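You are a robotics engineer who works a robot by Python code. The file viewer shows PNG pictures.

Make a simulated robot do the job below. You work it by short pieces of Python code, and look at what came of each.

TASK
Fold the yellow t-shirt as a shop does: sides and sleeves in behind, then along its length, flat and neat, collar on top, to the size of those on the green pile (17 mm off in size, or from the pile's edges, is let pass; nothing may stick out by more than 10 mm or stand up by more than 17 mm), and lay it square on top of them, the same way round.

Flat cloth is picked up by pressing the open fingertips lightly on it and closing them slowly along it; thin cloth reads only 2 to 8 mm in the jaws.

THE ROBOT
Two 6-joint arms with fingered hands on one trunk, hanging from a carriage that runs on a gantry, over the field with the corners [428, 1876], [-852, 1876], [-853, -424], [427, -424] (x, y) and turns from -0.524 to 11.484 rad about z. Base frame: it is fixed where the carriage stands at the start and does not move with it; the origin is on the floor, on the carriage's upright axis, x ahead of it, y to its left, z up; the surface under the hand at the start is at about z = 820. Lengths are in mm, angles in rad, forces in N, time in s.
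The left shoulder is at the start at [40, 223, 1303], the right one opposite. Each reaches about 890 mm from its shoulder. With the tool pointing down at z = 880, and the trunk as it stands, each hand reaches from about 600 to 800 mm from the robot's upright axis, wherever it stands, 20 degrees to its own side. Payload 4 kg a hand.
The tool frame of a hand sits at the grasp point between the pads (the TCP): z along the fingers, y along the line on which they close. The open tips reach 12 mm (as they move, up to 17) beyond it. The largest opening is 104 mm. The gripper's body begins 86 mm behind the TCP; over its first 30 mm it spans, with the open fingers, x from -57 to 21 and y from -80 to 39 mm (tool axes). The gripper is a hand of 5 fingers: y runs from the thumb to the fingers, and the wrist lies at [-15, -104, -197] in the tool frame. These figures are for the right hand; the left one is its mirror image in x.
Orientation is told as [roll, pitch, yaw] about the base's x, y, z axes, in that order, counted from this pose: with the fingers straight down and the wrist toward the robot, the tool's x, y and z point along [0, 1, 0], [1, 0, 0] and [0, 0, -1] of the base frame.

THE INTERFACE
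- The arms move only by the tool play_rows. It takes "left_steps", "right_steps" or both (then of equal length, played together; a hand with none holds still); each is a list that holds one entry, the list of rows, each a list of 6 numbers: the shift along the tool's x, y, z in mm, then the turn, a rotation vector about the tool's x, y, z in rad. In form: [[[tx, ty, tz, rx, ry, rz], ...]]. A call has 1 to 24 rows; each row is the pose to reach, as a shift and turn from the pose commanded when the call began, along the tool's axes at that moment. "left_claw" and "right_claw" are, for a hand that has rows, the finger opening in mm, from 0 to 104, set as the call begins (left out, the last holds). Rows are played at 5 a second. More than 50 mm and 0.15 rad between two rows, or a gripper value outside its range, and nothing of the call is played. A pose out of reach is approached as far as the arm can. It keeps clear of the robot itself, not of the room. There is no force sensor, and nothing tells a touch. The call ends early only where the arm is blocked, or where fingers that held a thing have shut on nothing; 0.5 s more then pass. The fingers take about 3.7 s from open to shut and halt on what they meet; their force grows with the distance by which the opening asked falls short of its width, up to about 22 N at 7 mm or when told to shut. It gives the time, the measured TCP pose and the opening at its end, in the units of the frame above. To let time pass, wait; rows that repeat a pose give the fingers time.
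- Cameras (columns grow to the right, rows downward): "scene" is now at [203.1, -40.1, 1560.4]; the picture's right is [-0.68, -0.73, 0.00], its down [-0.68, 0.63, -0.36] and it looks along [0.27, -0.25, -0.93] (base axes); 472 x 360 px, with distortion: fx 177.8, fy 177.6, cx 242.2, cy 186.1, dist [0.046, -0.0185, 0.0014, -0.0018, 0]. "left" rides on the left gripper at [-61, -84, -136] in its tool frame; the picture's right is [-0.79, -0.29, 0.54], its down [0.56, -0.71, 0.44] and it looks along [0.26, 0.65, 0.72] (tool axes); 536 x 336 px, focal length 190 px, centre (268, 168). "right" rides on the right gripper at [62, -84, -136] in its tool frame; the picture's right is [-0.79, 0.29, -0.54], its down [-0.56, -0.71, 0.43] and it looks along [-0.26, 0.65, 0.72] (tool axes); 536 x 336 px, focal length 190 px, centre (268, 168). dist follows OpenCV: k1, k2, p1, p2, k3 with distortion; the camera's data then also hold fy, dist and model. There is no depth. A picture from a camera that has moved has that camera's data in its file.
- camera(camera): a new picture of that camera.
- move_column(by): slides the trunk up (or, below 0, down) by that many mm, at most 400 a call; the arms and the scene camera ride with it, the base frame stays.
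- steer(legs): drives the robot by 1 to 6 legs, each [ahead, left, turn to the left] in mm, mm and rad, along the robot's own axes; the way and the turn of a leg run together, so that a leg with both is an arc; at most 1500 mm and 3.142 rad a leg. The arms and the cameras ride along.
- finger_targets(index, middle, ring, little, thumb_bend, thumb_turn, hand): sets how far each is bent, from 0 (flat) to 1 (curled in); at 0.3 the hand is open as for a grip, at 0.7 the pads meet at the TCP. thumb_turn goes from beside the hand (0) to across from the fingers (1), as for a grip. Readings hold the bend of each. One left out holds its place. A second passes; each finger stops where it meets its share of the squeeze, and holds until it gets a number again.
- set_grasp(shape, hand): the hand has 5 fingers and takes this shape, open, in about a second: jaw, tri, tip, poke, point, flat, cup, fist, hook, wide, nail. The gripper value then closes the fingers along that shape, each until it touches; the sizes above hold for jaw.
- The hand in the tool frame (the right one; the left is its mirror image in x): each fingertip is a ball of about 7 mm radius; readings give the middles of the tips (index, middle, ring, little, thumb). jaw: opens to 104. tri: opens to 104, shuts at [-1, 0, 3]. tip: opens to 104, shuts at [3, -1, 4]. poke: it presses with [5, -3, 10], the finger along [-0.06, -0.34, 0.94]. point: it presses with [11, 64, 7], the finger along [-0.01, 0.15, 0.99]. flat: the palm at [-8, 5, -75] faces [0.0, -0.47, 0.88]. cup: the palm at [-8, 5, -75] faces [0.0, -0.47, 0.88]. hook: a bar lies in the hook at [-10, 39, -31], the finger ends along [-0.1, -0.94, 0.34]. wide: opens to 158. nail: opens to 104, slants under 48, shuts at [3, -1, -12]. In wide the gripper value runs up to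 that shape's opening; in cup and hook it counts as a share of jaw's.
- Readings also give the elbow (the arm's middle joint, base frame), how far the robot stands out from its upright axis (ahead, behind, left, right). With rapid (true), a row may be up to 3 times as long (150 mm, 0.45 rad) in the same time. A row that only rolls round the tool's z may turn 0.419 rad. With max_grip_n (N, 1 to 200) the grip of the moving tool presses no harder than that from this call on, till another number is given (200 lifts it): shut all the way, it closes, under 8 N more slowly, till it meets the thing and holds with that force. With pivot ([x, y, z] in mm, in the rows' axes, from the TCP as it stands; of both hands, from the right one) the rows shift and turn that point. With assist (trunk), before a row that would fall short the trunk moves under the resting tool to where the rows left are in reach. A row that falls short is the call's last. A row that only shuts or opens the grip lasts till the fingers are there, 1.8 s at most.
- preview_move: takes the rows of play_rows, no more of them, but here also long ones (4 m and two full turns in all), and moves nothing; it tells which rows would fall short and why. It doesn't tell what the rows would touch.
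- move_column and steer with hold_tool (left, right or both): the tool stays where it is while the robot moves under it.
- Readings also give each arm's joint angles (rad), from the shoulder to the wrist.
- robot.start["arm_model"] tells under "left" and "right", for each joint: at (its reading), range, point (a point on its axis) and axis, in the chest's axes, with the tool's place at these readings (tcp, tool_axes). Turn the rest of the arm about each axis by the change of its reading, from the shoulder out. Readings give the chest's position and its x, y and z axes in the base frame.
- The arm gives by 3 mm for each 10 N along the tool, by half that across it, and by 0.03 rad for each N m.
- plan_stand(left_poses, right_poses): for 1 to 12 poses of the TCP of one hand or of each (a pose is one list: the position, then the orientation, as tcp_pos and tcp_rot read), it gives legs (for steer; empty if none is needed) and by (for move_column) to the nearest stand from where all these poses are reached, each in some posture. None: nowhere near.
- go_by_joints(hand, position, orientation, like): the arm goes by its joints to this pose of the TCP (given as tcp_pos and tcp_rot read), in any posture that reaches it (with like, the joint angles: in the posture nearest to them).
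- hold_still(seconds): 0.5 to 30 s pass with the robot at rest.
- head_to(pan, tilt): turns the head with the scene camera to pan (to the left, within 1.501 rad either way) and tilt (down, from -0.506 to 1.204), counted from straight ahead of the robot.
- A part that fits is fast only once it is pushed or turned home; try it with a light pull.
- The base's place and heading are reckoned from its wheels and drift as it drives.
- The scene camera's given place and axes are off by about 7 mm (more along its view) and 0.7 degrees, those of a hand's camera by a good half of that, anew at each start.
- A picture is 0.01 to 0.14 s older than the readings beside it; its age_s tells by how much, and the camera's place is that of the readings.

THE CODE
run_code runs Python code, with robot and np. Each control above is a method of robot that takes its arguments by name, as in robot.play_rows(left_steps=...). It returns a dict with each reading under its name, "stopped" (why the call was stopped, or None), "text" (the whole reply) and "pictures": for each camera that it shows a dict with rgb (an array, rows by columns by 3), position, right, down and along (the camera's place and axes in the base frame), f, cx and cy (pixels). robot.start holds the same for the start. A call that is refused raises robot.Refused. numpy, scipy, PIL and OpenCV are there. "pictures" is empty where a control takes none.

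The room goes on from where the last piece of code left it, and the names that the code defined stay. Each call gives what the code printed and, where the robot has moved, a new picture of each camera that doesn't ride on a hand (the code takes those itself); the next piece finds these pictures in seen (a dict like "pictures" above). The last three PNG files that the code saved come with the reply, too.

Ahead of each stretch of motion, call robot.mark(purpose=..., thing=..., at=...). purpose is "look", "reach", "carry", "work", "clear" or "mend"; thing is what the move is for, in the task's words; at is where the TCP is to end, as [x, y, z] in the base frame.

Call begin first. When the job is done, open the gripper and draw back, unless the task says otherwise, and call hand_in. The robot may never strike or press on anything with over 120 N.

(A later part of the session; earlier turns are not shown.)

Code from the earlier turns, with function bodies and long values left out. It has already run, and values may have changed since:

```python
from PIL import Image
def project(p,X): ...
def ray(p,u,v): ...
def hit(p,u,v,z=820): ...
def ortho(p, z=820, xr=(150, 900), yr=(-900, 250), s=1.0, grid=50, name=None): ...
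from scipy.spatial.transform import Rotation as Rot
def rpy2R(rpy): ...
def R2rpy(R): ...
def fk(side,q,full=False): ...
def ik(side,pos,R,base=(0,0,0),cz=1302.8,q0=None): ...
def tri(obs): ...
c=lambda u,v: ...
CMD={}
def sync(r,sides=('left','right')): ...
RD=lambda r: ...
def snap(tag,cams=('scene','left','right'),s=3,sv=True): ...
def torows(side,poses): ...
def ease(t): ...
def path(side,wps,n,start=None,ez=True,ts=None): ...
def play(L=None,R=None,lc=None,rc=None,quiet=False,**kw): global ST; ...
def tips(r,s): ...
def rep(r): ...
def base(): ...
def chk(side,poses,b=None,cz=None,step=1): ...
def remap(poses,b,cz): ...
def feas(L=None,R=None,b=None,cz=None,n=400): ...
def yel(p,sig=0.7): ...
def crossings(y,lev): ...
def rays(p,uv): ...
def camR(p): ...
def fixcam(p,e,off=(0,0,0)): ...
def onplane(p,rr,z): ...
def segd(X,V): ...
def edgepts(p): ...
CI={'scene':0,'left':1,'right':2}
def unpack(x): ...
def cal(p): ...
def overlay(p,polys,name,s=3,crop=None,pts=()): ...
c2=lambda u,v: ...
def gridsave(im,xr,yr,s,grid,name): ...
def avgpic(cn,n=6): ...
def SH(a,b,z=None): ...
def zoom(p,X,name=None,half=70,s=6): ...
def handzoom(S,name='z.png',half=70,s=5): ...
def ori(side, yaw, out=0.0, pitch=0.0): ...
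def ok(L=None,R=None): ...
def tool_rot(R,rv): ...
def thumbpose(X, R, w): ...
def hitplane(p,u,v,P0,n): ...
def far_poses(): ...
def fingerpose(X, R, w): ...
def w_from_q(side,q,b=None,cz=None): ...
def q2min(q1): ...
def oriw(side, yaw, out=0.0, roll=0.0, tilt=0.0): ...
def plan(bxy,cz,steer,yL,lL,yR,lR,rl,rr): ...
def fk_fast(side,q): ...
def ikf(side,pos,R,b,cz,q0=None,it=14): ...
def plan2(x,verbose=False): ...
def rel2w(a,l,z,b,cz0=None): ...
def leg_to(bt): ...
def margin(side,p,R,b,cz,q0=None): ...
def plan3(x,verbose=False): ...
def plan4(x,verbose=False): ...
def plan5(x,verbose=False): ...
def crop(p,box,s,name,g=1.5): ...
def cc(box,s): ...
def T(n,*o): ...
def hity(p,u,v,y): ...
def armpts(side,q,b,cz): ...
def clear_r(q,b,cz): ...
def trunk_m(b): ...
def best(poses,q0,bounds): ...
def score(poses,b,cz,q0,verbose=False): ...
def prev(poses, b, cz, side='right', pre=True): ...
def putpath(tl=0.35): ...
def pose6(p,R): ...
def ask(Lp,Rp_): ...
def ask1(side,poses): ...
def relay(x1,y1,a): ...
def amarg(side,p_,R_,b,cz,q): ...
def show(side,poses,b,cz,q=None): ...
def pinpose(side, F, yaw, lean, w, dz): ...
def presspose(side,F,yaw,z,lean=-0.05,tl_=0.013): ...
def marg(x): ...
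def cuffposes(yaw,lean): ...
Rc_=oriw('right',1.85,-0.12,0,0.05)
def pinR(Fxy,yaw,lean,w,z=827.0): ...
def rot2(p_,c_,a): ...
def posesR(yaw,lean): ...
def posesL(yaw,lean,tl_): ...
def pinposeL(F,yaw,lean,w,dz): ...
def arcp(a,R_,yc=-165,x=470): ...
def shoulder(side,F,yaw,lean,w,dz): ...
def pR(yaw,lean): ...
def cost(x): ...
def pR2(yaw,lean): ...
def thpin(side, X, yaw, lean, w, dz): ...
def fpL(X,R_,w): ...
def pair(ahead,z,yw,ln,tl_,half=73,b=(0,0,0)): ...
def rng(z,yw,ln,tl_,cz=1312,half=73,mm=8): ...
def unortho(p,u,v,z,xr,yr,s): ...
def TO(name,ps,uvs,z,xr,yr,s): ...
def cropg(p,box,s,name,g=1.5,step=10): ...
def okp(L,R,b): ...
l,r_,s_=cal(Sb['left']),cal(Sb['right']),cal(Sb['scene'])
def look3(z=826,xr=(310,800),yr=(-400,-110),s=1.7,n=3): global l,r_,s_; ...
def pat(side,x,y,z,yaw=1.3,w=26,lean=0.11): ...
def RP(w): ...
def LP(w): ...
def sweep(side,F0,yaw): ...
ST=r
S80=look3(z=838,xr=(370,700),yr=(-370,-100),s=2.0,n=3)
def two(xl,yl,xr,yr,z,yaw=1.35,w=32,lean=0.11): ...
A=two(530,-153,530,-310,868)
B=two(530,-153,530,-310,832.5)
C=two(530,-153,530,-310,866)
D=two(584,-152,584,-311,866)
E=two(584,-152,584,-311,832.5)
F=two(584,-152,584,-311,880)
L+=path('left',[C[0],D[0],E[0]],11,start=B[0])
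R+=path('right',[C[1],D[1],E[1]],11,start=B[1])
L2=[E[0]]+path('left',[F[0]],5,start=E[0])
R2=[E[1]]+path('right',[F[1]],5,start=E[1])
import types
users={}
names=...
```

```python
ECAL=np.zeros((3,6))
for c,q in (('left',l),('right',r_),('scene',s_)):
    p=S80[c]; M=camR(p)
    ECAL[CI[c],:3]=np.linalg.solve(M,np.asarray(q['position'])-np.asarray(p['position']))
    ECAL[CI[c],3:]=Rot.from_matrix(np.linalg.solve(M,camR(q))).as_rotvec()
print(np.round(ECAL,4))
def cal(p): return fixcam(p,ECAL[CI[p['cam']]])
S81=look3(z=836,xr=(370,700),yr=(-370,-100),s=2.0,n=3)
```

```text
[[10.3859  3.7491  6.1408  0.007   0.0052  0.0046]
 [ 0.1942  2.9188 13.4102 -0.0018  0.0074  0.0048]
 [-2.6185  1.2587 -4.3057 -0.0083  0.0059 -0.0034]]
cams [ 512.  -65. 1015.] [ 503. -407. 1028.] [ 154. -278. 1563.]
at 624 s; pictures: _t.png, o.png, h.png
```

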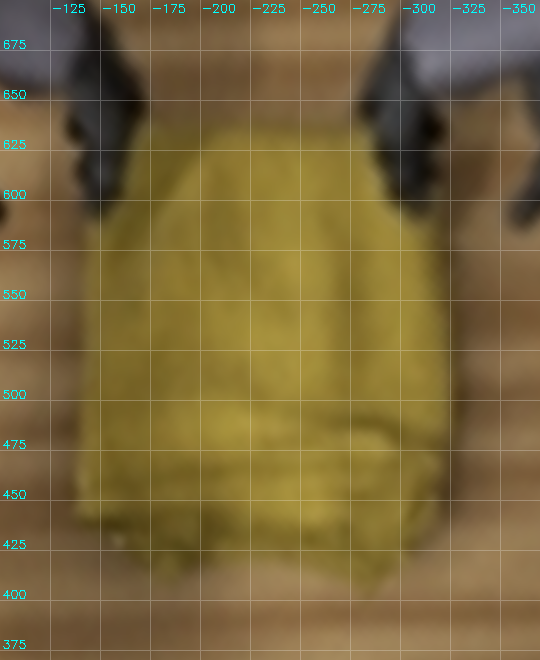

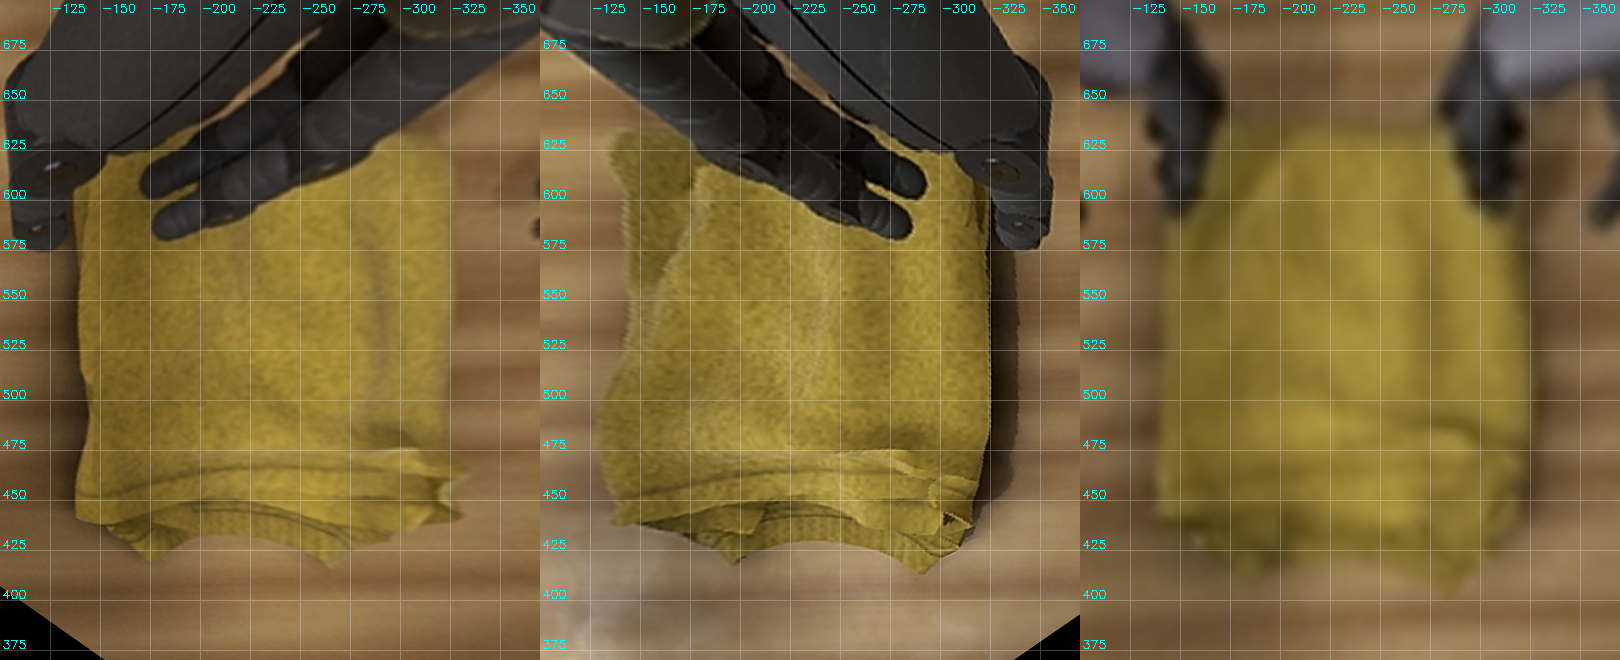

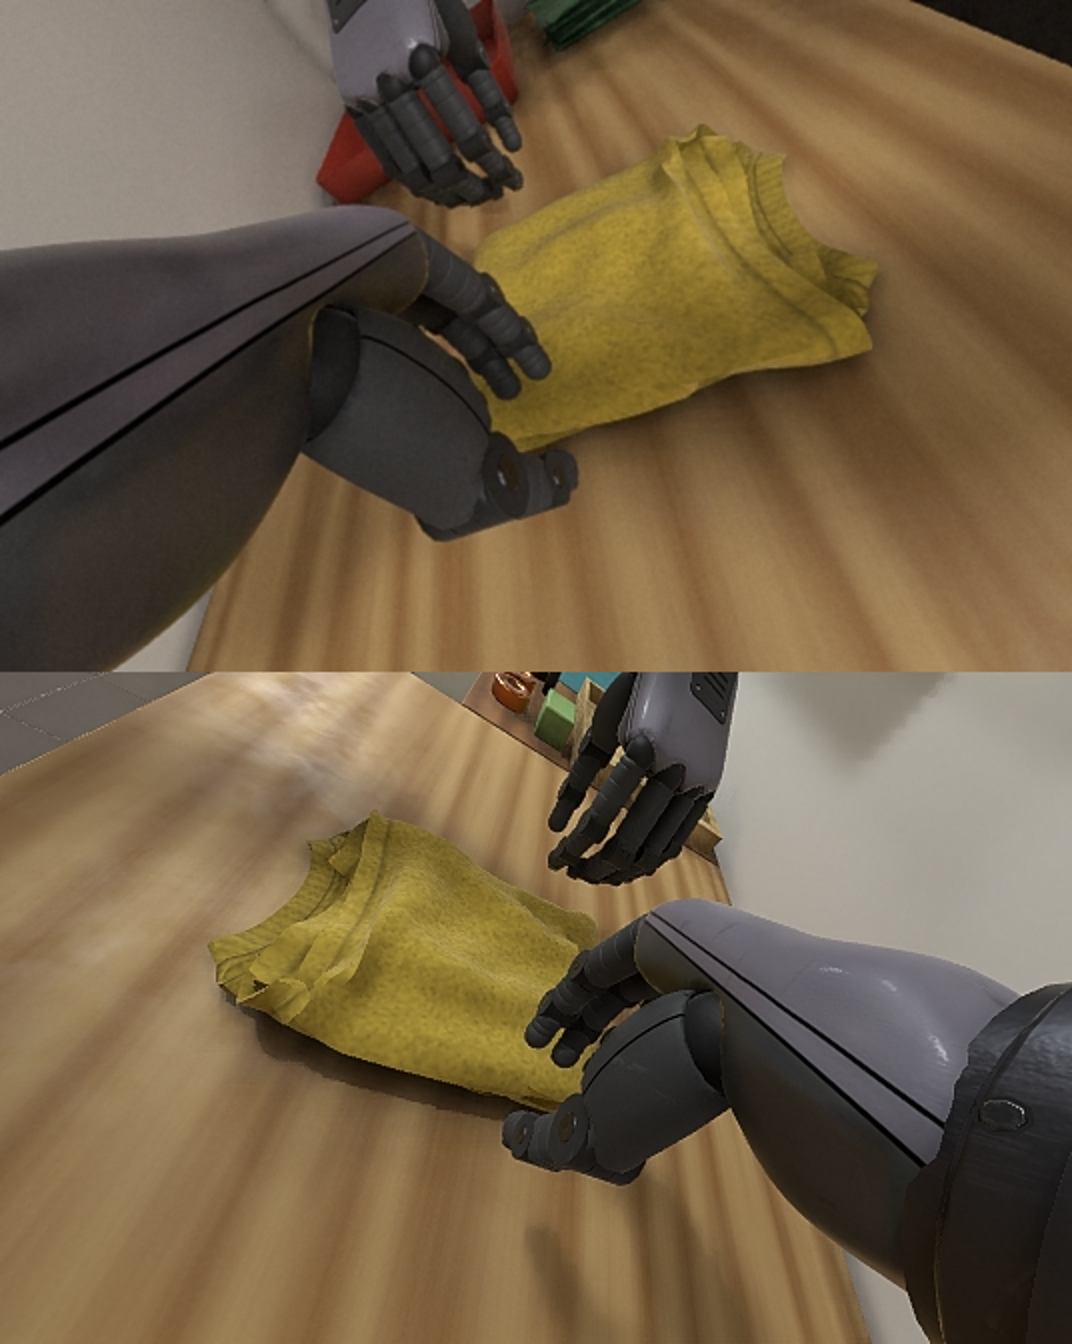

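```python
import cv2
def warp(p,z,xr,yr,s=1.0):
    xs=np.arange(xr[1],xr[0],-1/s); ys=np.arange(yr[1],yr[0],-1/s)
    X,Y=np.meshgrid(xs,ys,indexing='ij')
    P=np.stack([X,Y,np.full_like(X,z)],-1).reshape(-1,3)
    uv=project(p,P); uv=np.asarray(uv).reshape(X.shape+(2,)).astype(np.float32)
    return cv2.remap(np.asarray(p['rgb']).astype(np.float32),uv[...,0],uv[...,1],cv2.INTER_LINEAR)
def hmap(p1,p2,xr,yr,zs,win=9,s=1.0):
    sc=[]
    for z in zs:
        a=warp(p1,z,xr,yr,s)[...,:2].sum(-1); b=warp(p2,z,xr,yr,s)[...,:2].sum(-1)
        a=np.log(a+5); b=np.log(b+5)
        g=lambda v,k: cv2.GaussianBlur(v,(0,0),k)
        a=g(a,0.8)-g(a,3.5); b=g(b,0.8)-g(b,3.5)
        sc.append(g(a*b,win)/np.sqrt(g(a*a,win)*g(b*b,win)+1e-12))
    sc=np.array(sc); return np.array(zs)[sc.argmax(0)],sc.max(0)
xr_,yr_=(400,650),(-340,-125)
Hh,Q=hmap(l,r_,xr_,yr_,np.arange(818,866,1.0),win=8)
np.set_printoptions(linewidth=220)
ys=np.arange(-145,-326,-15)
print('x\\y ',' '.join('%5d'%y for y in ys))
for x in range(630,405,-15):
    print('%4d'%x,' '.join(('%5d'%Hh[xr_[1]-x,yr_[1]-y] if Q[xr_[1]-x,yr_[1]-y]>0.3 else '    .') for y in ys))
```

```text
x\y   -145  -160  -175  -190  -205  -220  -235  -250  -265  -280  -295  -310  -325
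 630     .     .     .   826     .     .   858     .   828     .     .     .     .
 615     .     .   862     .     .     .     .     .     .     .     .     .     .
 600     .     .     .     .     .     .     .     .     .     .     .     .     .
 585     .     .     .     .     .     .     .     .     .     .     .     .   836
 570   823     .     .     .     .     .     .     .     .     .     .   837   837
 555   825     .     .     .   852   842   842   827   850     .   845   837   837
 540   833     .     .   851   843   843   845     .   862   848   844   837   837
 525   834     .     .   841   841   842     .   863   854     .   843     .   835
 510     .     .   827   842     .   843   856     .     .   845   842   835   835
 495   818   818   844     .   848     .   852   851   848   847   843   865   834
 480     .   845     .   834   833   833     .   859   848   845   849     .     .
 465     .   838   834   833   830   828   829   848   842   848   849     .     .
 450     .   838   835   833   828   831   831   834   836   841   842     .     .
 435     .   839   834   833   828   821   832   835   836   840   842   842     .
 420   824   823   834   836   821   821   832     .     .     .     .   825     .
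at 624 s; pictures: none, as the robot has not moved
```

```python
robot.mark(purpose='work',thing='yellow t-shirt sleeve folds',at=[490,-262,840])
def hop(side,frm,x,y,z,zh=868,n=11,yaw=1.35,w=32,lean=0.11):
    up_=(frm[0]+[0,0,max(0,zh+5.4-frm[0][2])],frm[1])
    wp=[up_] if up_[0][2]-frm[0][2]>3 else []
    return path(side,wp+[pat(side,x,y,zh,yaw,w,lean),pat(side,x,y,z,yaw,w,lean)],n,start=frm)
La=hop('left',CMD['left'],560,-193,834,n=8); Ra=hop('right',CMD['right'],560,-274,834,n=8)
La+=[La[-1]];Ra+=[Ra[-1]]
La+=hop('left',La[-1],507,-193,834); Ra+=hop('right',Ra[-1],503,-276,834)
La+=[La[-1]];Ra+=[Ra[-1]]
print(len(La),feas(La,Ra))
Lb=path('left',[pat('left',507,-193,870,1.35,32),pat('left',535,-140,895,1.25,32)],11,start=La[-1]); Rb=hop('right',Ra[-1],503,-240,834)
Lb+=[Lb[-1]];Rb+=[Rb[-1]]
Rb+=hop('right',Rb[-1],556,-236,834); Lb+=[Lb[-1]]*11
print(np.round(La[-1][0]),np.round(Rb[11][0]))
q0=ST.get('right joints') 
print([k for k in ST.keys()])
```

```text
21 every row is in reach
[ 493. -172.  839.] [ 489. -261.  839.]
['stopped', 'text', 't', 'left_tcp_pos', 'left_tcp_rot', 'left_width', 'left_shape', 'left_bend', 'left_fingertips', 'left_joint angles', 'left_elbow', 'right_tcp_pos', 'right_tcp_rot', 'right_width', 'right_shape', 'right_bend', 'right_fingertips', 'right_joint angles', 'right_elbow', "left joints allow a turn about the tool's z of", "right joints allow a turn about the tool's z of", 'trunk travel left (down, up)', 'robot x, y, heading', 'stands out', 'chest position', 'chest axes', 'head pan, tilt', 'pictures']
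at 624 s; pictures: scene
```

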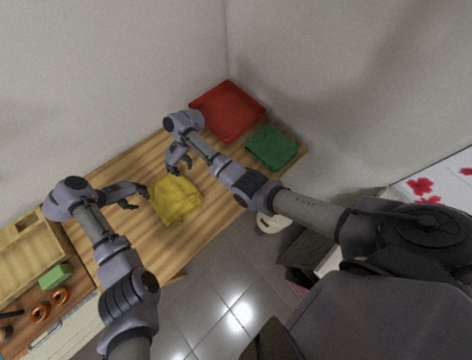

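```python
play(La,Ra,quiet=True)
Lb=path('left',[pat('left',507,-193,870,1.35,32),pat('left',560,-150,895,1.25,32)],14,start=La[-1]); Lb+=[Lb[-1]]*(len(Rb)-14)
ok(Lb,Rb); play(Lb,Rb,quiet=True)
Rc_=[Rb[-1]]+path('right',[pat('right',556,-236,870,1.35,32),pat('right',575,-300,897,1.25,32)],9,start=Rb[-1])
ok(None,Rc_); play(None,Rc_)
S82=look3(z=834,xr=(370,700),yr=(-370,-100),s=2.0,n=3)
def hprint(p1,p2,xr_,yr_,ys,xs,zs=np.arange(818,866,1.0),win=8,th=0.3):
    Hh,Q=hmap(p1,p2,xr_,yr_,zs,win=win)
    print('x\\y ',' '.join('%5d'%y for y in ys))
    for x in xs:
        print('%4d'%x,' '.join(('%5d'%Hh[xr_[1]-x,yr_[1]-y] if Q[xr_[1]-x,yr_[1]-y]>th else '    .') for y in ys))
hprint(l,r_,(400,650),(-340,-125),range(-145,-326,-15),range(630,405,-15))
```

```text
Traceback (most recent call last):
  File "code319", line 3, in <module>
    ok(Lb,Rb); play(Lb,Rb,quiet=True)
    ~~^^^^^^^
  File "code20", line 8, in ok
    if 'every row is in reach' not in t: raise Exception(t)
                                         ^^^^^^^^^^^^^^^^^^
Exception: right hand would fall short: row 6, 7, 8, 9, 10, 11, 12, 13, 14, 15, 16, 17 (row 6: the arm would meet the robot's body; short by 8.0 mm and 0.0 rad; another posture of the arm reaches the last pose; with assist the robot looks for a place from which the rows are in reach)
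at 629 s; pictures: scene
```

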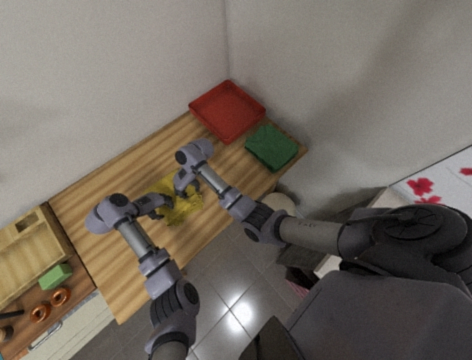

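```python
Lb=path('left',[pat('left',507,-193,868,1.35,32),pat('left',580,-150,895,1.25,32)],11); Rb=path('right',[pat('right',503,-276,868,1.35,32),pat('right',580,-312,895,1.25,32)],11)
ok(Lb,Rb); play(Lb,Rb)
S82=look3(z=834,xr=(370,700),yr=(-370,-100),s=2.0,n=3)
def hprint(p1,p2,xr_,yr_,ys,xs,zs=np.arange(818,866,1.0),win=8,th=0.3):
    Hh,Q=hmap(p1,p2,xr_,yr_,zs,win=win)
    print('x\\y ',' '.join('%5d'%y for y in ys))
    for x in xs:
        print('%4d'%x,' '.join(('%5d'%Hh[xr_[1]-x,yr_[1]-y] if Q[xr_[1]-x,yr_[1]-y]>th else '    .') for y in ys))
hprint(l,r_,(400,650),(-340,-125),range(-145,-326,-15),range(630,405,-15))
```

```text
t 633.3 stopped None chest [-41.7, -231.1, 1312.2]
  left [563.0, -131.3, 900.3] [-0.112, 0.003, -1.25] err [-0.7 -0.3 -0.1] w 31.6 bend [0.57, 0.58, 0.57, 0.58, 0.57, 1.0]
     tips [[-7.3, 23.8, 4.4], [9.5, 22.8, 4.3], [28.0, 24.1, 1.8], [47.8, 24.7, -12.3], [0.3, -24.7, 2.2]]
  right [563.6, -331.5, 900.3] [0.115, 0.0, 1.251] err [-0.1 -0.5 -0.1] w 33.5 bend [0.58, 0.57, 0.58, 0.58, 0.57, 1.0]
     tips [[7.3, 23.4, 4.7], [-9.6, 23.5, 3.7], [-28.0, 24.0, 0.0], [-47.8, 24.2, -12.7], [0.5, -24.1, 2.6]]
cams [ 499.  -72. 1030.] [ 491. -400. 1043.] [ 154. -278. 1563.]
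x\y   -145  -160  -175  -190  -205  -220  -235  -250  -265  -280  -295  -310  -325
 630     .     .     .     .     .     .     .     .     .     .     .   845     .
 615     .   862   863     .     .     .     .     .     .     .     .   845   845
 600   834     .     .     .     .     .     .     .     .     .     .   844   844
 585   835     .   831     .     .     .     .     .     .     .   851     .     .
 570     .   857     .     .     .     .   839     .     .     .     .   838   838
 555     .     .   846   845   844   840   840   848   848   843   844   837   837
 540   832     .   846   845   840   840   851   847     .   844   844   837   837
 525     .     .     .   839   839   840   844   847   848   841   841     .   835
 510     .     .   842   841     .   841   842   846   847     .   839   834   834
 495     .     .   841   841   843   845   845   846   845     .   838   830   831
 480     .     .   840   841   831   822   845   845   844   843   847   846     .
 465   838   838   832   831   829   826   840   843   842   842     .     .     .
 450   837   837   832   830   827   821   832   839   838   837   842   835   835
 435     .   837   835   831   827   821   829   825   825     .   842   825     .
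 420   823   823     .     .   820   821   829   825     .     .     .   824   824
at 633 s; pictures: scene, _t.png, o.png, h.png
```

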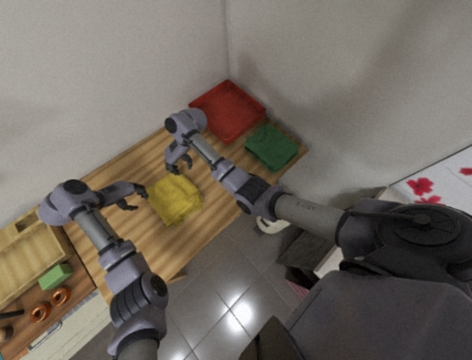

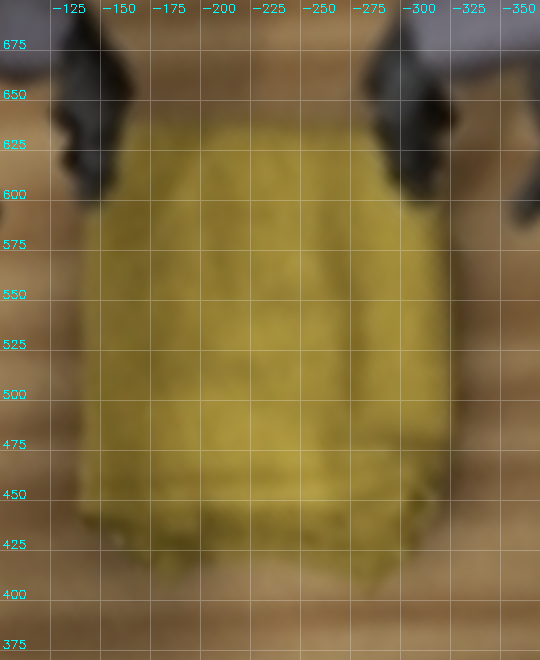

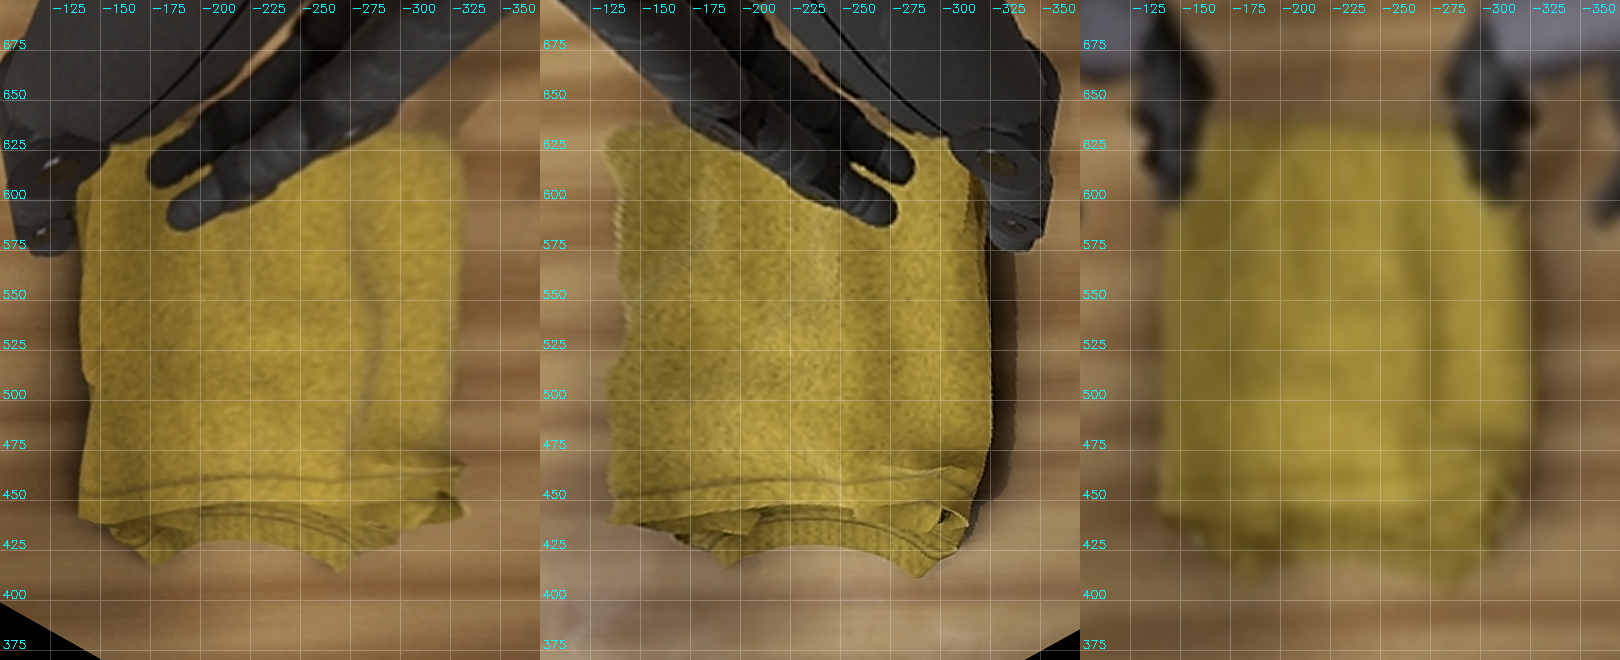

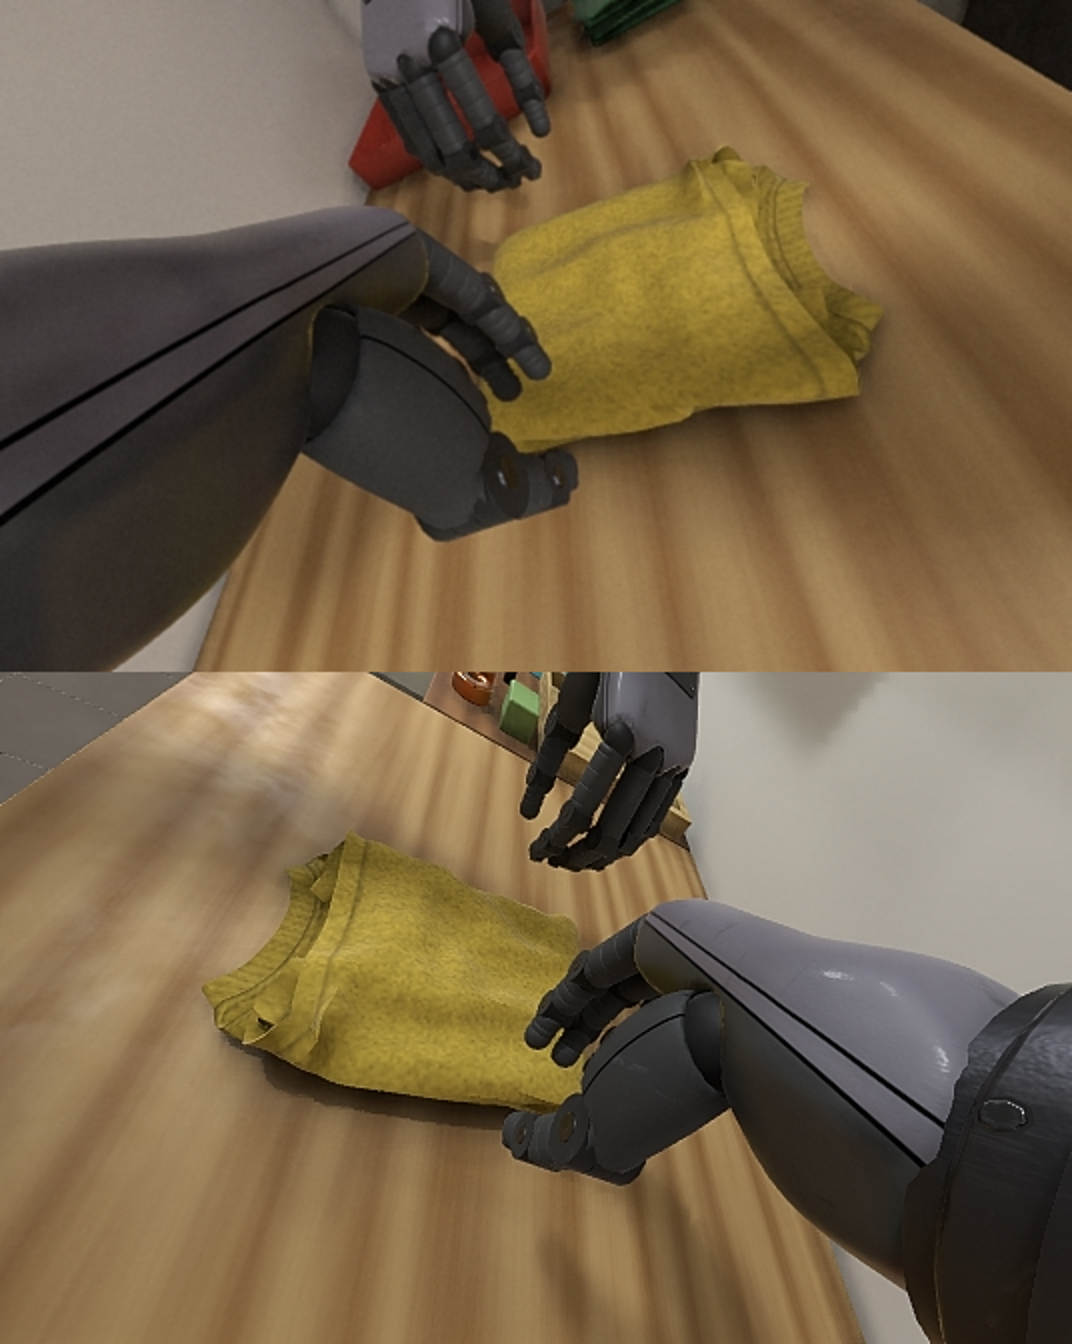

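```python
print(ST['stands out'],ST['trunk travel left (down, up)'],ST['left_joint angles'],ST['right_joint angles'],ST['left_elbow'],ST['right_elbow'])
ims=[]
for p in (l,r_,s_):
    ortho(p,829,(560,680),(-345,-115),2.4,10,'/tmp/_t.png'); ims.append(np.array(Image.open('/tmp/_t.png')))
Image.fromarray(np.vstack(ims)).save('o.png')
```

```text
[680.0, 90.0, 280.0, 280.0] [-645.0, 155.0] [0.726, -0.126, 0.0, 1.112, 0.536, -1.649, -1.042] [0.728, -0.119, 0.0, 1.11, 0.545, -1.651, -1.04] [247.0, -51.0, 1077.0] [249.0, -413.0, 1077.0]
at 633 s; pictures: _t.png, o.png
```

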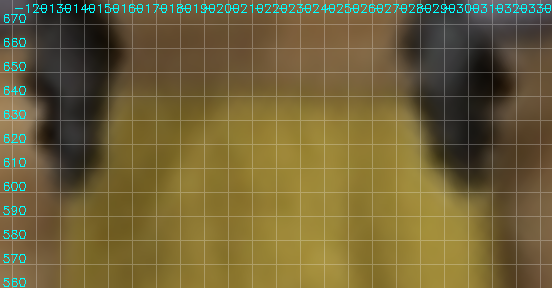

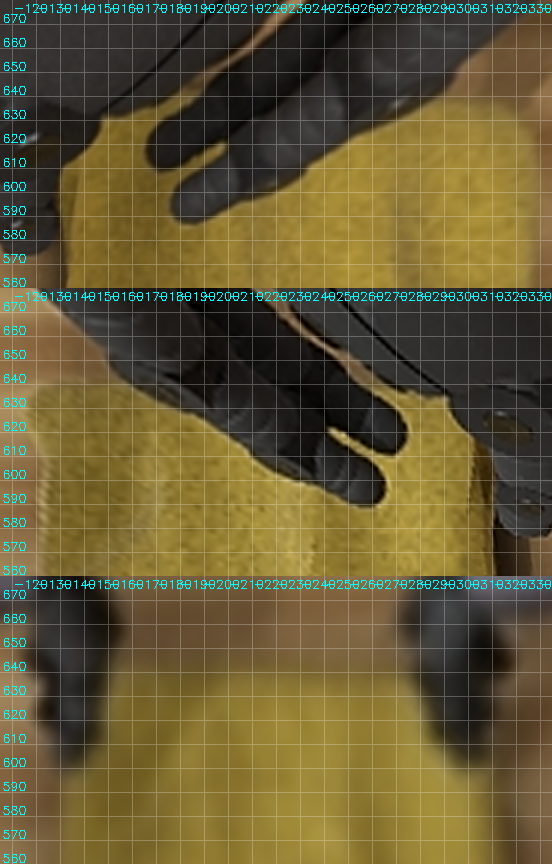

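```python
from scipy.optimize import minimize
q00=np.array([0.6,-0.1,0,1.3,0.2,-1.4,0])
def patch_angle(side,Rp,Rf):
    # material frame flat at pick: u=+x,v=+y,n(collar face)=-z ; pinched patch: collar face normal along +tool y, "up" along -tool z
    yp=Rp[:,1].copy(); yp[2]=0; yp/=np.linalg.norm(yp)
    t=np.cross([0,0,1.],yp)
    M0=np.array([yp,t,[0,0,1.]]).T
    up_=-Rp[:,2]; 
    # keep the crease line level at pick
    nn=Rp[:,1]; t1=t-nn*(t@nn); t1/=np.linalg.norm(t1); u1=np.cross(t1,nn); 
    if u1[2]<0: u1=-u1
    M1=np.array([u1,t1,-nn]).T
    Ppick=M1@M0.T
    Pf=Rf@Rp.T@Ppick
    Fl=Rot.from_euler('y',-np.pi).as_matrix()
    return np.linalg.norm(Rot.from_matrix(Pf@Fl.T).as_rotvec())
RpL=oriw('left',-0.15,0.12,0,-0.2); RpR=oriw('right',0.38,0.12,0,-0.2)
for yl,ll,tl in [(-1.0,0.12,0.25),(-0.8,0.25,0.15),(-0.8,0.25,0.3),(-0.6,0.4,0.1),(-0.6,0.4,0.3),(-0.9,0.15,0.4)]:
    Rf=oriw('left',yl,ll,0,tl); W=np.array([324,-643,870])+Rf@np.array([15,-104,-197])
    print('L',yl,ll,tl,round(patch_angle('left',RpL,Rf),2),round(patch_angle('left',oriw('left',-0.75,0.12,0,-0.2),Rf),2),round(patch_angle('left',oriw('left',0.2,0.12,0,-0.2),Rf),2),np.round(W))
for yl,ll,tl in [(-0.35,-0.15,0.25),(-0.35,-0.15,0.4),(-0.25,-0.2,0.4),(-0.45,-0.05,0.4)]:
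    Rf=oriw('right',yl,ll,0,tl); W=np.array([326,-780,870])+Rf@np.array([-15,-104,-197])
    print('R',yl,ll,tl,round(patch_angle('right',RpR,Rf),2),round(patch_angle('right',oriw('right',-0.15,0.12,0,-0.2),Rf),2),np.round(W))
```

```text
L -1.0 0.12 0.25 1.69 2.08 1.51 [ 276. -497. 1032.]
L -0.8 0.25 0.15 1.73 2.08 1.57 [ 278. -505. 1040.]
L -0.8 0.25 0.3 1.62 2.01 1.44 [ 262. -488. 1018.]
L -0.6 0.4 0.1 1.74 2.07 1.59 [ 275. -500. 1034.]
L -0.6 0.4 0.3 1.59 1.97 1.42 [ 250. -483. 1007.]
L -0.9 0.15 0.4 1.55 1.96 1.36 [ 253. -482. 1007.]
R -0.35 -0.15 0.25 1.34 1.5 [ 191. -715. 1035.]
R -0.35 -0.15 0.4 1.19 1.38 [ 169. -707. 1011.]
R -0.25 -0.2 0.4 1.18 1.35 [ 165. -714. 1010.]
R -0.45 -0.05 0.4 1.19 1.38 [ 168. -710. 1011.]
at 633 s; pictures: none, as the robot has not moved
```

```python
XL=np.array([611,-160,830.3]); XR=np.array([611,-300,830.3]); ywL,ywR=-0.10,0.42; lnP=0.12; dzP=5.0; w0=38
def pinch_rows(k0=1,k1=10):
    return ([thpin('left',XL,ywL,lnP,max(w0-5.3*k,2),dzP) for k in range(k0,k1+1)],[thpin('right',XR,ywR,lnP,max(w0-5.3*k,2),dzP) for k in range(k0,k1+1)])
pL=thpin('left',XL,ywL,lnP,w0,dzP); pR=thpin('right',XR,ywR,lnP,w0,dzP)
La=path('left',[(pL[0]+[0,0,42],pL[1])],14); Ra=path('right',[(pR[0]+[0,0,42],pR[1])],14)
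print('appr',feas(La,Ra))
Lp,Rp=pinch_rows()
print('pinch',feas(La+[pL]+Lp[:8],Ra+[pR]+Rp[:8]))
b0=base()
show('left',[pL,Lp[-1]],b0,1312); show('right',[pR,Rp[-1]],b0,1312)
for dx,z,tl in [(0,900,-0.15),(0,980,-0.1),(0,1060,-0.1),(-20,1060,-0.15),(-40,1060,-0.2),(10,1090,0),(30,1090,0.0)]:
    a=(np.array([620+dx,-161,z]),oriw('left',ywL,lnP,0,tl)); c=(np.array([620+dx,-296,z]),oriw('right',ywR,lnP,0,tl))
    print(dx,z,tl,feas([a],[c],n=150))
```

```text
appr every row is in reach
pinch every row is in reach
l [ 638. -162.  831.] [ 0.75 -0.29  0.    0.7  -0.18 -0.9   0.15] m 18 lim 0 elb [ 243. -103. 1092.] wr [ 553. -115. 1033.]
l [ 620. -161.  831.] [ 0.85 -0.29  0.    0.56 -0.14 -1.03  0.18] m 17 lim 1 elb [ 265. -100. 1118.] wr [ 571. -117. 1045.]
r [ 635. -289.  831.] [ 0.82 -0.24  0.    0.64  0.1  -0.95 -0.27] m 28 lim 1 elb [ 262. -366. 1107.] wr [ 570. -361. 1033.]
r [ 619. -297.  831.] [ 0.96 -0.25  0.    0.41  0.05 -1.02 -0.21] m -6 lim 1 elb [ 286. -366. 1144.] wr [ 587. -353. 1045.]
0 900 -0.15 every row is in reach
0 980 -0.1 left hand would fall short: row 1 (row 1: the arm would meet the robot's body; short by 7.0 mm and 0.07 rad; the last pose is in reach with the trunk 
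0 1060 -0.1 every row is in reach
-20 1060 -0.15 left hand would fall short: row 1 (row 1: the arm would meet the robot's body; short by 19.0 mm and 0.14 rad; the last pose is in reach with the trunk
-40 1060 -0.2 left hand would fall short: row 1 (row 1: the arm would meet the robot's body; short by 34.0 mm and 0.244 rad; the last pose is in reach with the trun
10 1090 0 left hand would fall short: row 1 (row 1: the arm would meet the robot's body; short by 5.0 mm and 0.035 rad; the last pose is in reach with the trunk
30 1090 0.0 every row is in reach
at 633 s; pictures: scene
```

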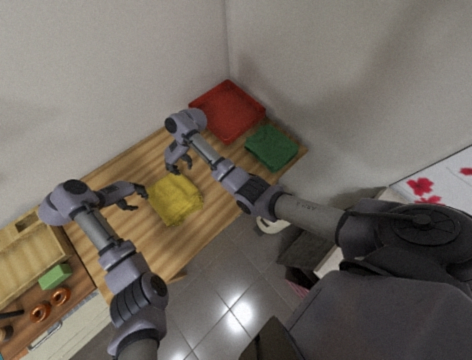

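```python
bt=(-18,-335,0.15); ywL,ywR=-0.12,0.48; lnP=0.13
XL=np.array([611,-159.5,830.3]); XR=np.array([611,-301,830.3])
pL=thpin('left',XL,ywL,lnP,w0,dzP); pR=thpin('right',XR,ywR,lnP,w0,dzP); Lp,Rp=pinch_rows()
print(okp([(pL[0]+[0,0,42],pL[1]),pL]+Lp,[(pR[0]+[0,0,42],pR[1]),pR]+Rp,bt))
show('left',[pL,Lp[-1]],bt,1312); show('right',[pR,Rp[-1]],bt,1312)
for dx,z,tl in [(0,880,-0.2),(15,950,-0.12),(35,1020,-0.05),(50,1080,0),(55,1115,0.0),(70,1115,0.1)]:
    a=(np.array([620+dx,-161,z]),oriw('left',ywL,lnP+0.04,0,tl)); c=(np.array([620+dx,-297,z]),oriw('right',ywR,lnP,0,tl))
    print(dx,z,tl,okp([a],[c],bt)); show('left',[a],bt,1312); show('right',[c],bt,1312)
print(leg_to(bt))
```

```text
OK
l [ 637. -162.  831.] [ 0.74 -0.26  0.    0.77 -0.   -0.97 -0.1 ] m 31 lim 0 elb [ 245. -157. 1086.] wr [ 554. -111. 1032.]
l [ 620. -160.  831.] [ 0.84 -0.25  0.    0.63 -0.02 -1.09 -0.05] m 26 lim 1 elb [ 266. -154. 1111.] wr [ 572. -114. 1045.]
r [ 635. -289.  831.] [ 0.67 -0.3   0.    0.89 -0.02 -1.03 -0.16] m 7 lim 0 elb [ 264. -416. 1072.] wr [ 574. -366. 1032.]
r [ 619. -297.  831.] [ 0.75 -0.29  0.    0.78 -0.05 -1.17 -0.1 ] m 17 lim 0 elb [ 283. -414. 1091.] wr [ 591. -357. 1045.]
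0 880 -0.2 OK
l [ 620 -161  880] [ 0.76 -0.26  0.    0.92  0.   -1.26 -0.06] m 32 lim 0 elb [ 250. -159. 1092.] wr [ 562. -105. 1089.]
r [ 620 -297  880] [ 0.7  -0.32  0.    1.01 -0.07 -1.31 -0.12] m 2 lim 0 elb [ 269. -408. 1081.] wr [ 582. -362. 1091.]
15 950 -0.12 OK
l [ 635 -161  950] [ 0.78 -0.28  0.    1.09  0.   -1.37 -0.06] m 27 lim 0 elb [ 255. -163. 1099.] wr [ 561. -104. 1153.]
r [ 635 -297  950] [ 0.73 -0.33  0.    1.17 -0.06 -1.42 -0.13] m 1 lim 0 elb [ 275. -404. 1089.] wr [ 582. -370. 1155.]
35 1020 -0.05 OK
l [ 655 -161 1020] [ 0.87 -0.28  0.    1.14  0.01 -1.44 -0.04] m 27 lim 0 elb [ 271. -163. 1121.] wr [ 567. -102. 1217.]
r [ 655 -297 1020] [ 0.81 -0.32  0.    1.24 -0.03 -1.5  -0.12] m 10 lim 0 elb [ 294. -403. 1110.] wr [ 590. -377. 1219.]
50 1080 0 OK
l [ 670 -161 1080] [ 0.96 -0.28  0.    1.15  0.03 -1.49 -0.03] m 27 lim 0 elb [ 287. -161. 1147.] wr [ 572. -101. 1272.]
r [ 670 -297 1080] [ 0.91 -0.31  0.    1.25 -0.   -1.55 -0.1 ] m 14 lim 0 elb [ 312. -403. 1135.] wr [ 596. -381. 1274.]
55 1115 0.0 OK
l [ 675 -161 1115] [ 1.03 -0.28  0.    1.13  0.04 -1.54 -0.01] m 27 lim 0 elb [ 298. -158. 1168.] wr [ 577. -101. 1307.]
r [ 675 -297 1115] [ 0.98 -0.31  0.    1.23  0.01 -1.6  -0.08] m 16 lim 0 elb [ 325. -403. 1155.] wr [ 601. -381. 1309.]
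70 1115 0.1 OK
l [ 690 -161 1115] [ 1.   -0.28  0.    1.15  0.05 -1.43 -0.03] m 28 lim 0 elb [ 294. -158. 1159.] wr [ 574.  -98. 1295.]
r [ 690 -297 1115] [ 0.95 -0.3   0.    1.27  0.04 -1.51 -0.1 ] m 22 lim 0 elb [ 322. -408. 1145.] wr [ 599. -390. 1297.]
[17.756233879726256, -109.56288876446298, 0.148]
at 633 s; pictures: scene
```

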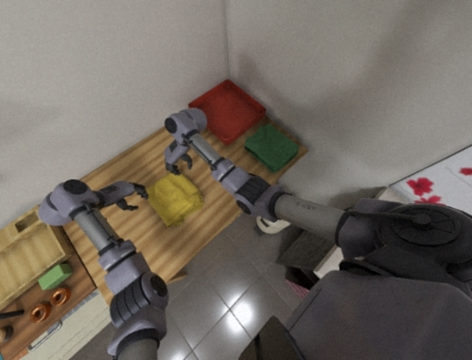

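```python
bt=(-20,-324,0.15)
robot.mark(purpose='reach',thing='yellow t-shirt fold corners',at=[635,-289,831])
r=robot.steer(legs=[leg_to(bt)]); ST=r; sync(r); print(base())
La=path('left',[(pL[0]+[0,0,42],pL[1])],14); Ra=path('right',[(pR[0]+[0,0,42],pR[1])],14)
ok(La+[pL]+Lp[:8],Ra+[pR]+Rp[:8])
play(La,Ra,lc=w0,rc=w0)
S83=look3(z=829,xr=(400,700),yr=(-370,-100),s=2.0,n=3)
```

```text
(-17.7, -328.1, 0.153)
t 638.5 stopped None chest [-18.0, -326.9, 1312.2]
  left [637.3, -161.0, 872.8] [-0.133, 0.073, -0.124] err [-0.2  1.3 -0.3] w 36.3 bend [0.55, 0.56, 0.55, 0.55, 0.56, 1.0]
     tips [[-8.2, 25.8, 3.9], [9.6, 26.0, 4.3], [28.5, 25.7, 0.3], [48.6, 27.1, -12.1], [0.0, -26.3, 2.7]]
  right [634.5, -289.2, 873.4] [0.133, 0.082, 0.483] err [-0.3 -0.2  0.3] w 38.2 bend [0.56, 0.55, 0.55, 0.55, 0.55, 1.0]
     tips [[7.5, 26.7, 4.7], [-10.0, 26.4, 3.3], [-27.7, 26.2, 0.5], [-48.8, 27.3, -11.6], [0.1, -27.2, 2.8]]
cams [ 566. -192. 1008.] [ 546. -285. 1024.] [ 182. -344. 1563.]
at 639 s; pictures: scene, _t.png, o.png, h.png
```

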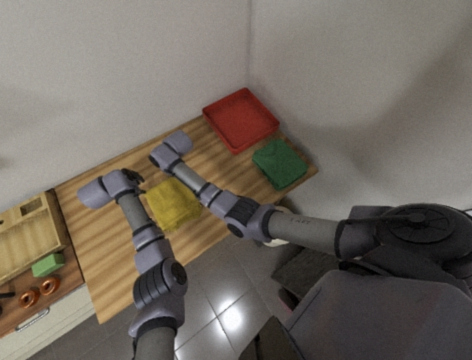

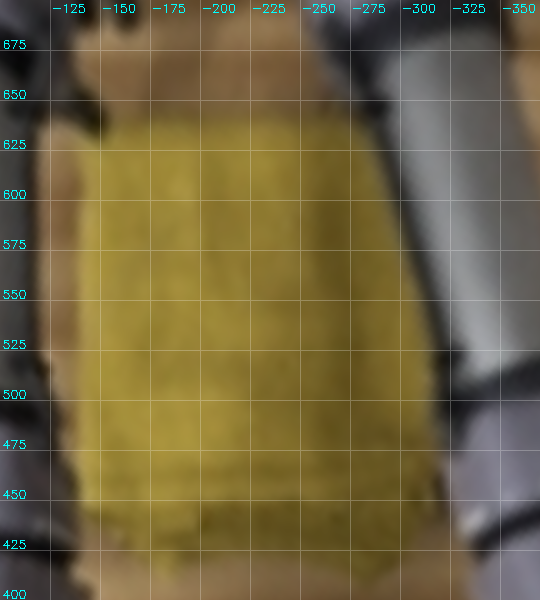

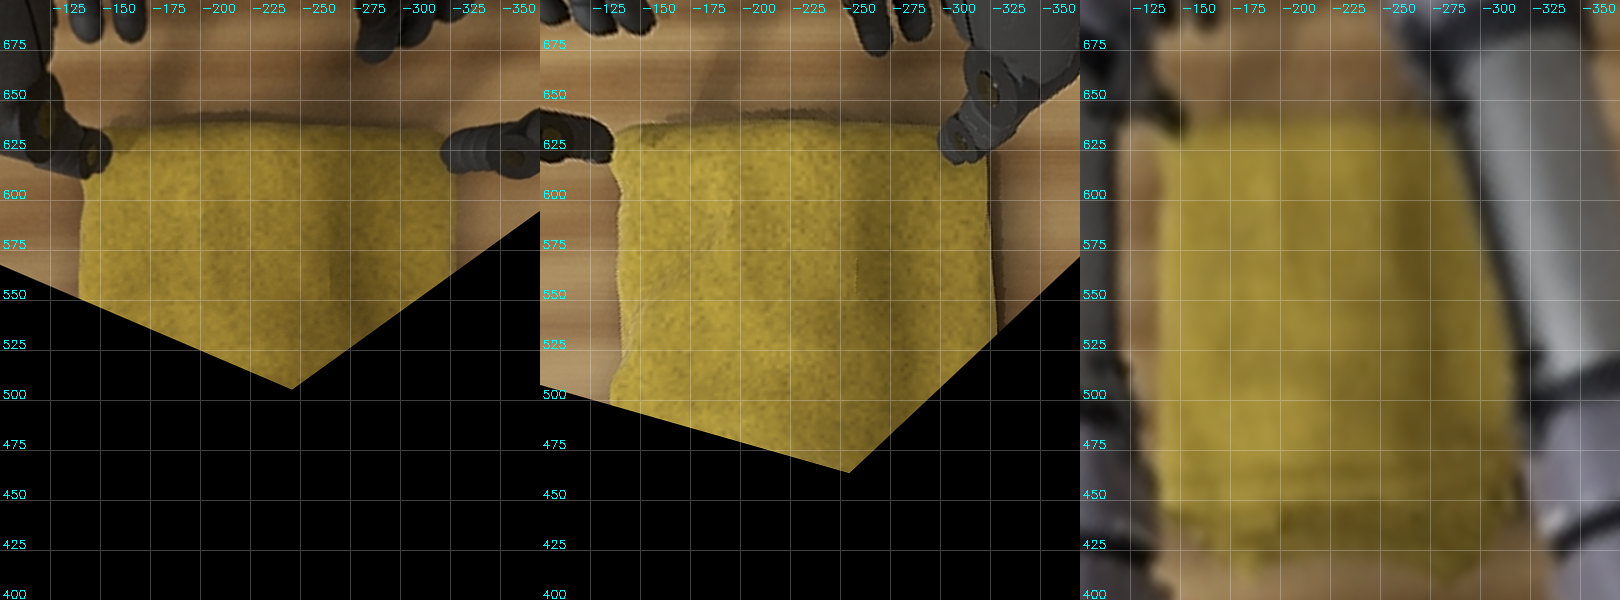

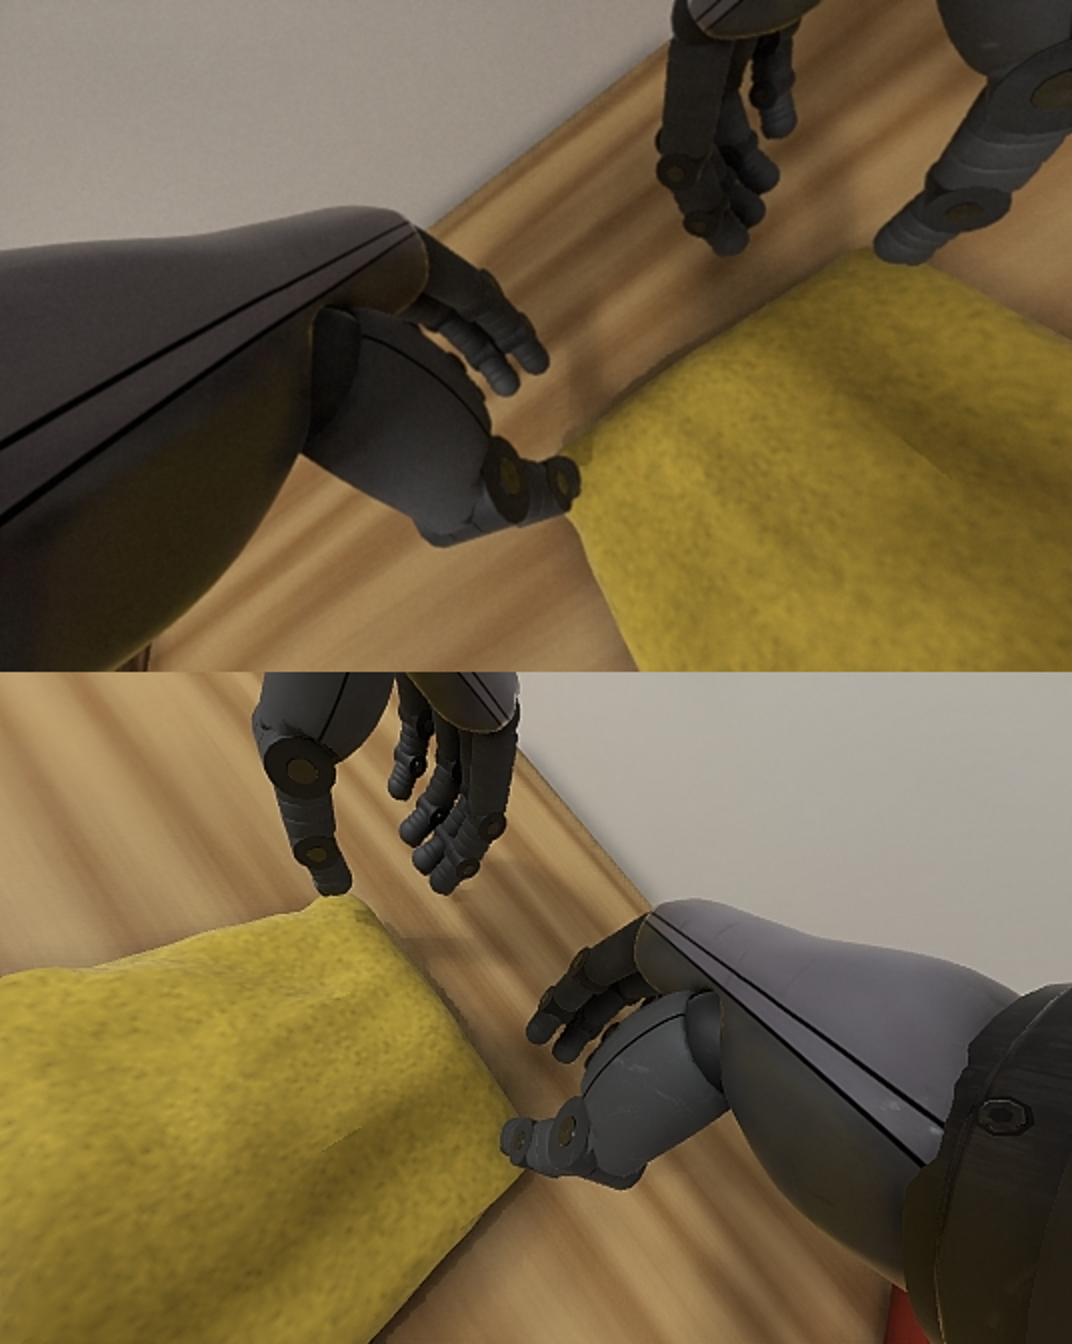

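```python
XL=np.array([609.5,-160.5,830.3]); XR=np.array([609.5,-302,830.3])
pL=thpin('left',XL,ywL,lnP,w0,dzP); pR=thpin('right',XR,ywR,lnP,w0,dzP); Lp,Rp=pinch_rows(1,9)
La=path('left',[pL],6); Ra=path('right',[pR],6)
ok(La+Lp,Ra+Rp)
play(La,Ra)
play(Lp,Rp,lc=0,rc=0)
S84=look3(z=834,xr=(400,700),yr=(-370,-100),s=2.0,n=2)
```

```text
t 640.2 stopped None chest [-17.4, -326.8, 1312.5]
  left [638.4, -162.3, 835.6] [-0.133, 0.073, -0.124] err [2.4 1.  4.5] w 36.3 bend [0.55, 0.56, 0.55, 0.55, 0.56, 1.0]
     tips [[-8.2, 25.8, 3.9], [9.6, 26.0, 4.3], [28.5, 25.7, 0.3], [48.6, 27.1, -12.1], [-0.1, -28.0, 2.1]]
  right [635.7, -290.0, 834.9] [0.131, 0.082, 0.482] err [2.4 0.  3.8] w 39.4 bend [0.56, 0.56, 0.55, 0.55, 0.55, 1.0]
     tips [[7.5, 26.7, 4.7], [-10.0, 26.4, 3.3], [-27.7, 26.2, 0.5], [-48.8, 27.3, -11.6], [1.0, -27.9, 3.1]]
t 642.5 stopped None chest [-17.6, -326.8, 1312.2]
  left [619.8, -160.3, 831.7] [-0.129, 0.248, -0.117] err [1.4 0.9 0.7] w 0.0 bend [0.7, 0.73, 0.72, 0.72, 0.67, 1.0]
     tips [[-6.6, 2.1, 3.9], [10.2, -2.2, 2.1], [25.8, -0.3, 0.4], [42.8, 0.5, -12.4], [-0.2, -3.8, -0.9]]
  right [619.6, -297.5, 834.7] [0.131, 0.253, 0.482] err [2.  0.7 3.7] w 0.0 bend [0.68, 0.7, 0.72, 0.72, 0.7, 1.0]
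     tips [[5.6, 5.2, 5.0], [-10.3, 3.0, 4.7], [-26.6, -0.6, 1.0], [-42.3, 0.9, -13.5], [1.1, -11.6, 3.6]]
cams [ 573. -195.  977.] [ 555. -280.  996.] [ 182. -344. 1563.]
at 643 s; pictures: scene, _t.png, o.png, h.png
```

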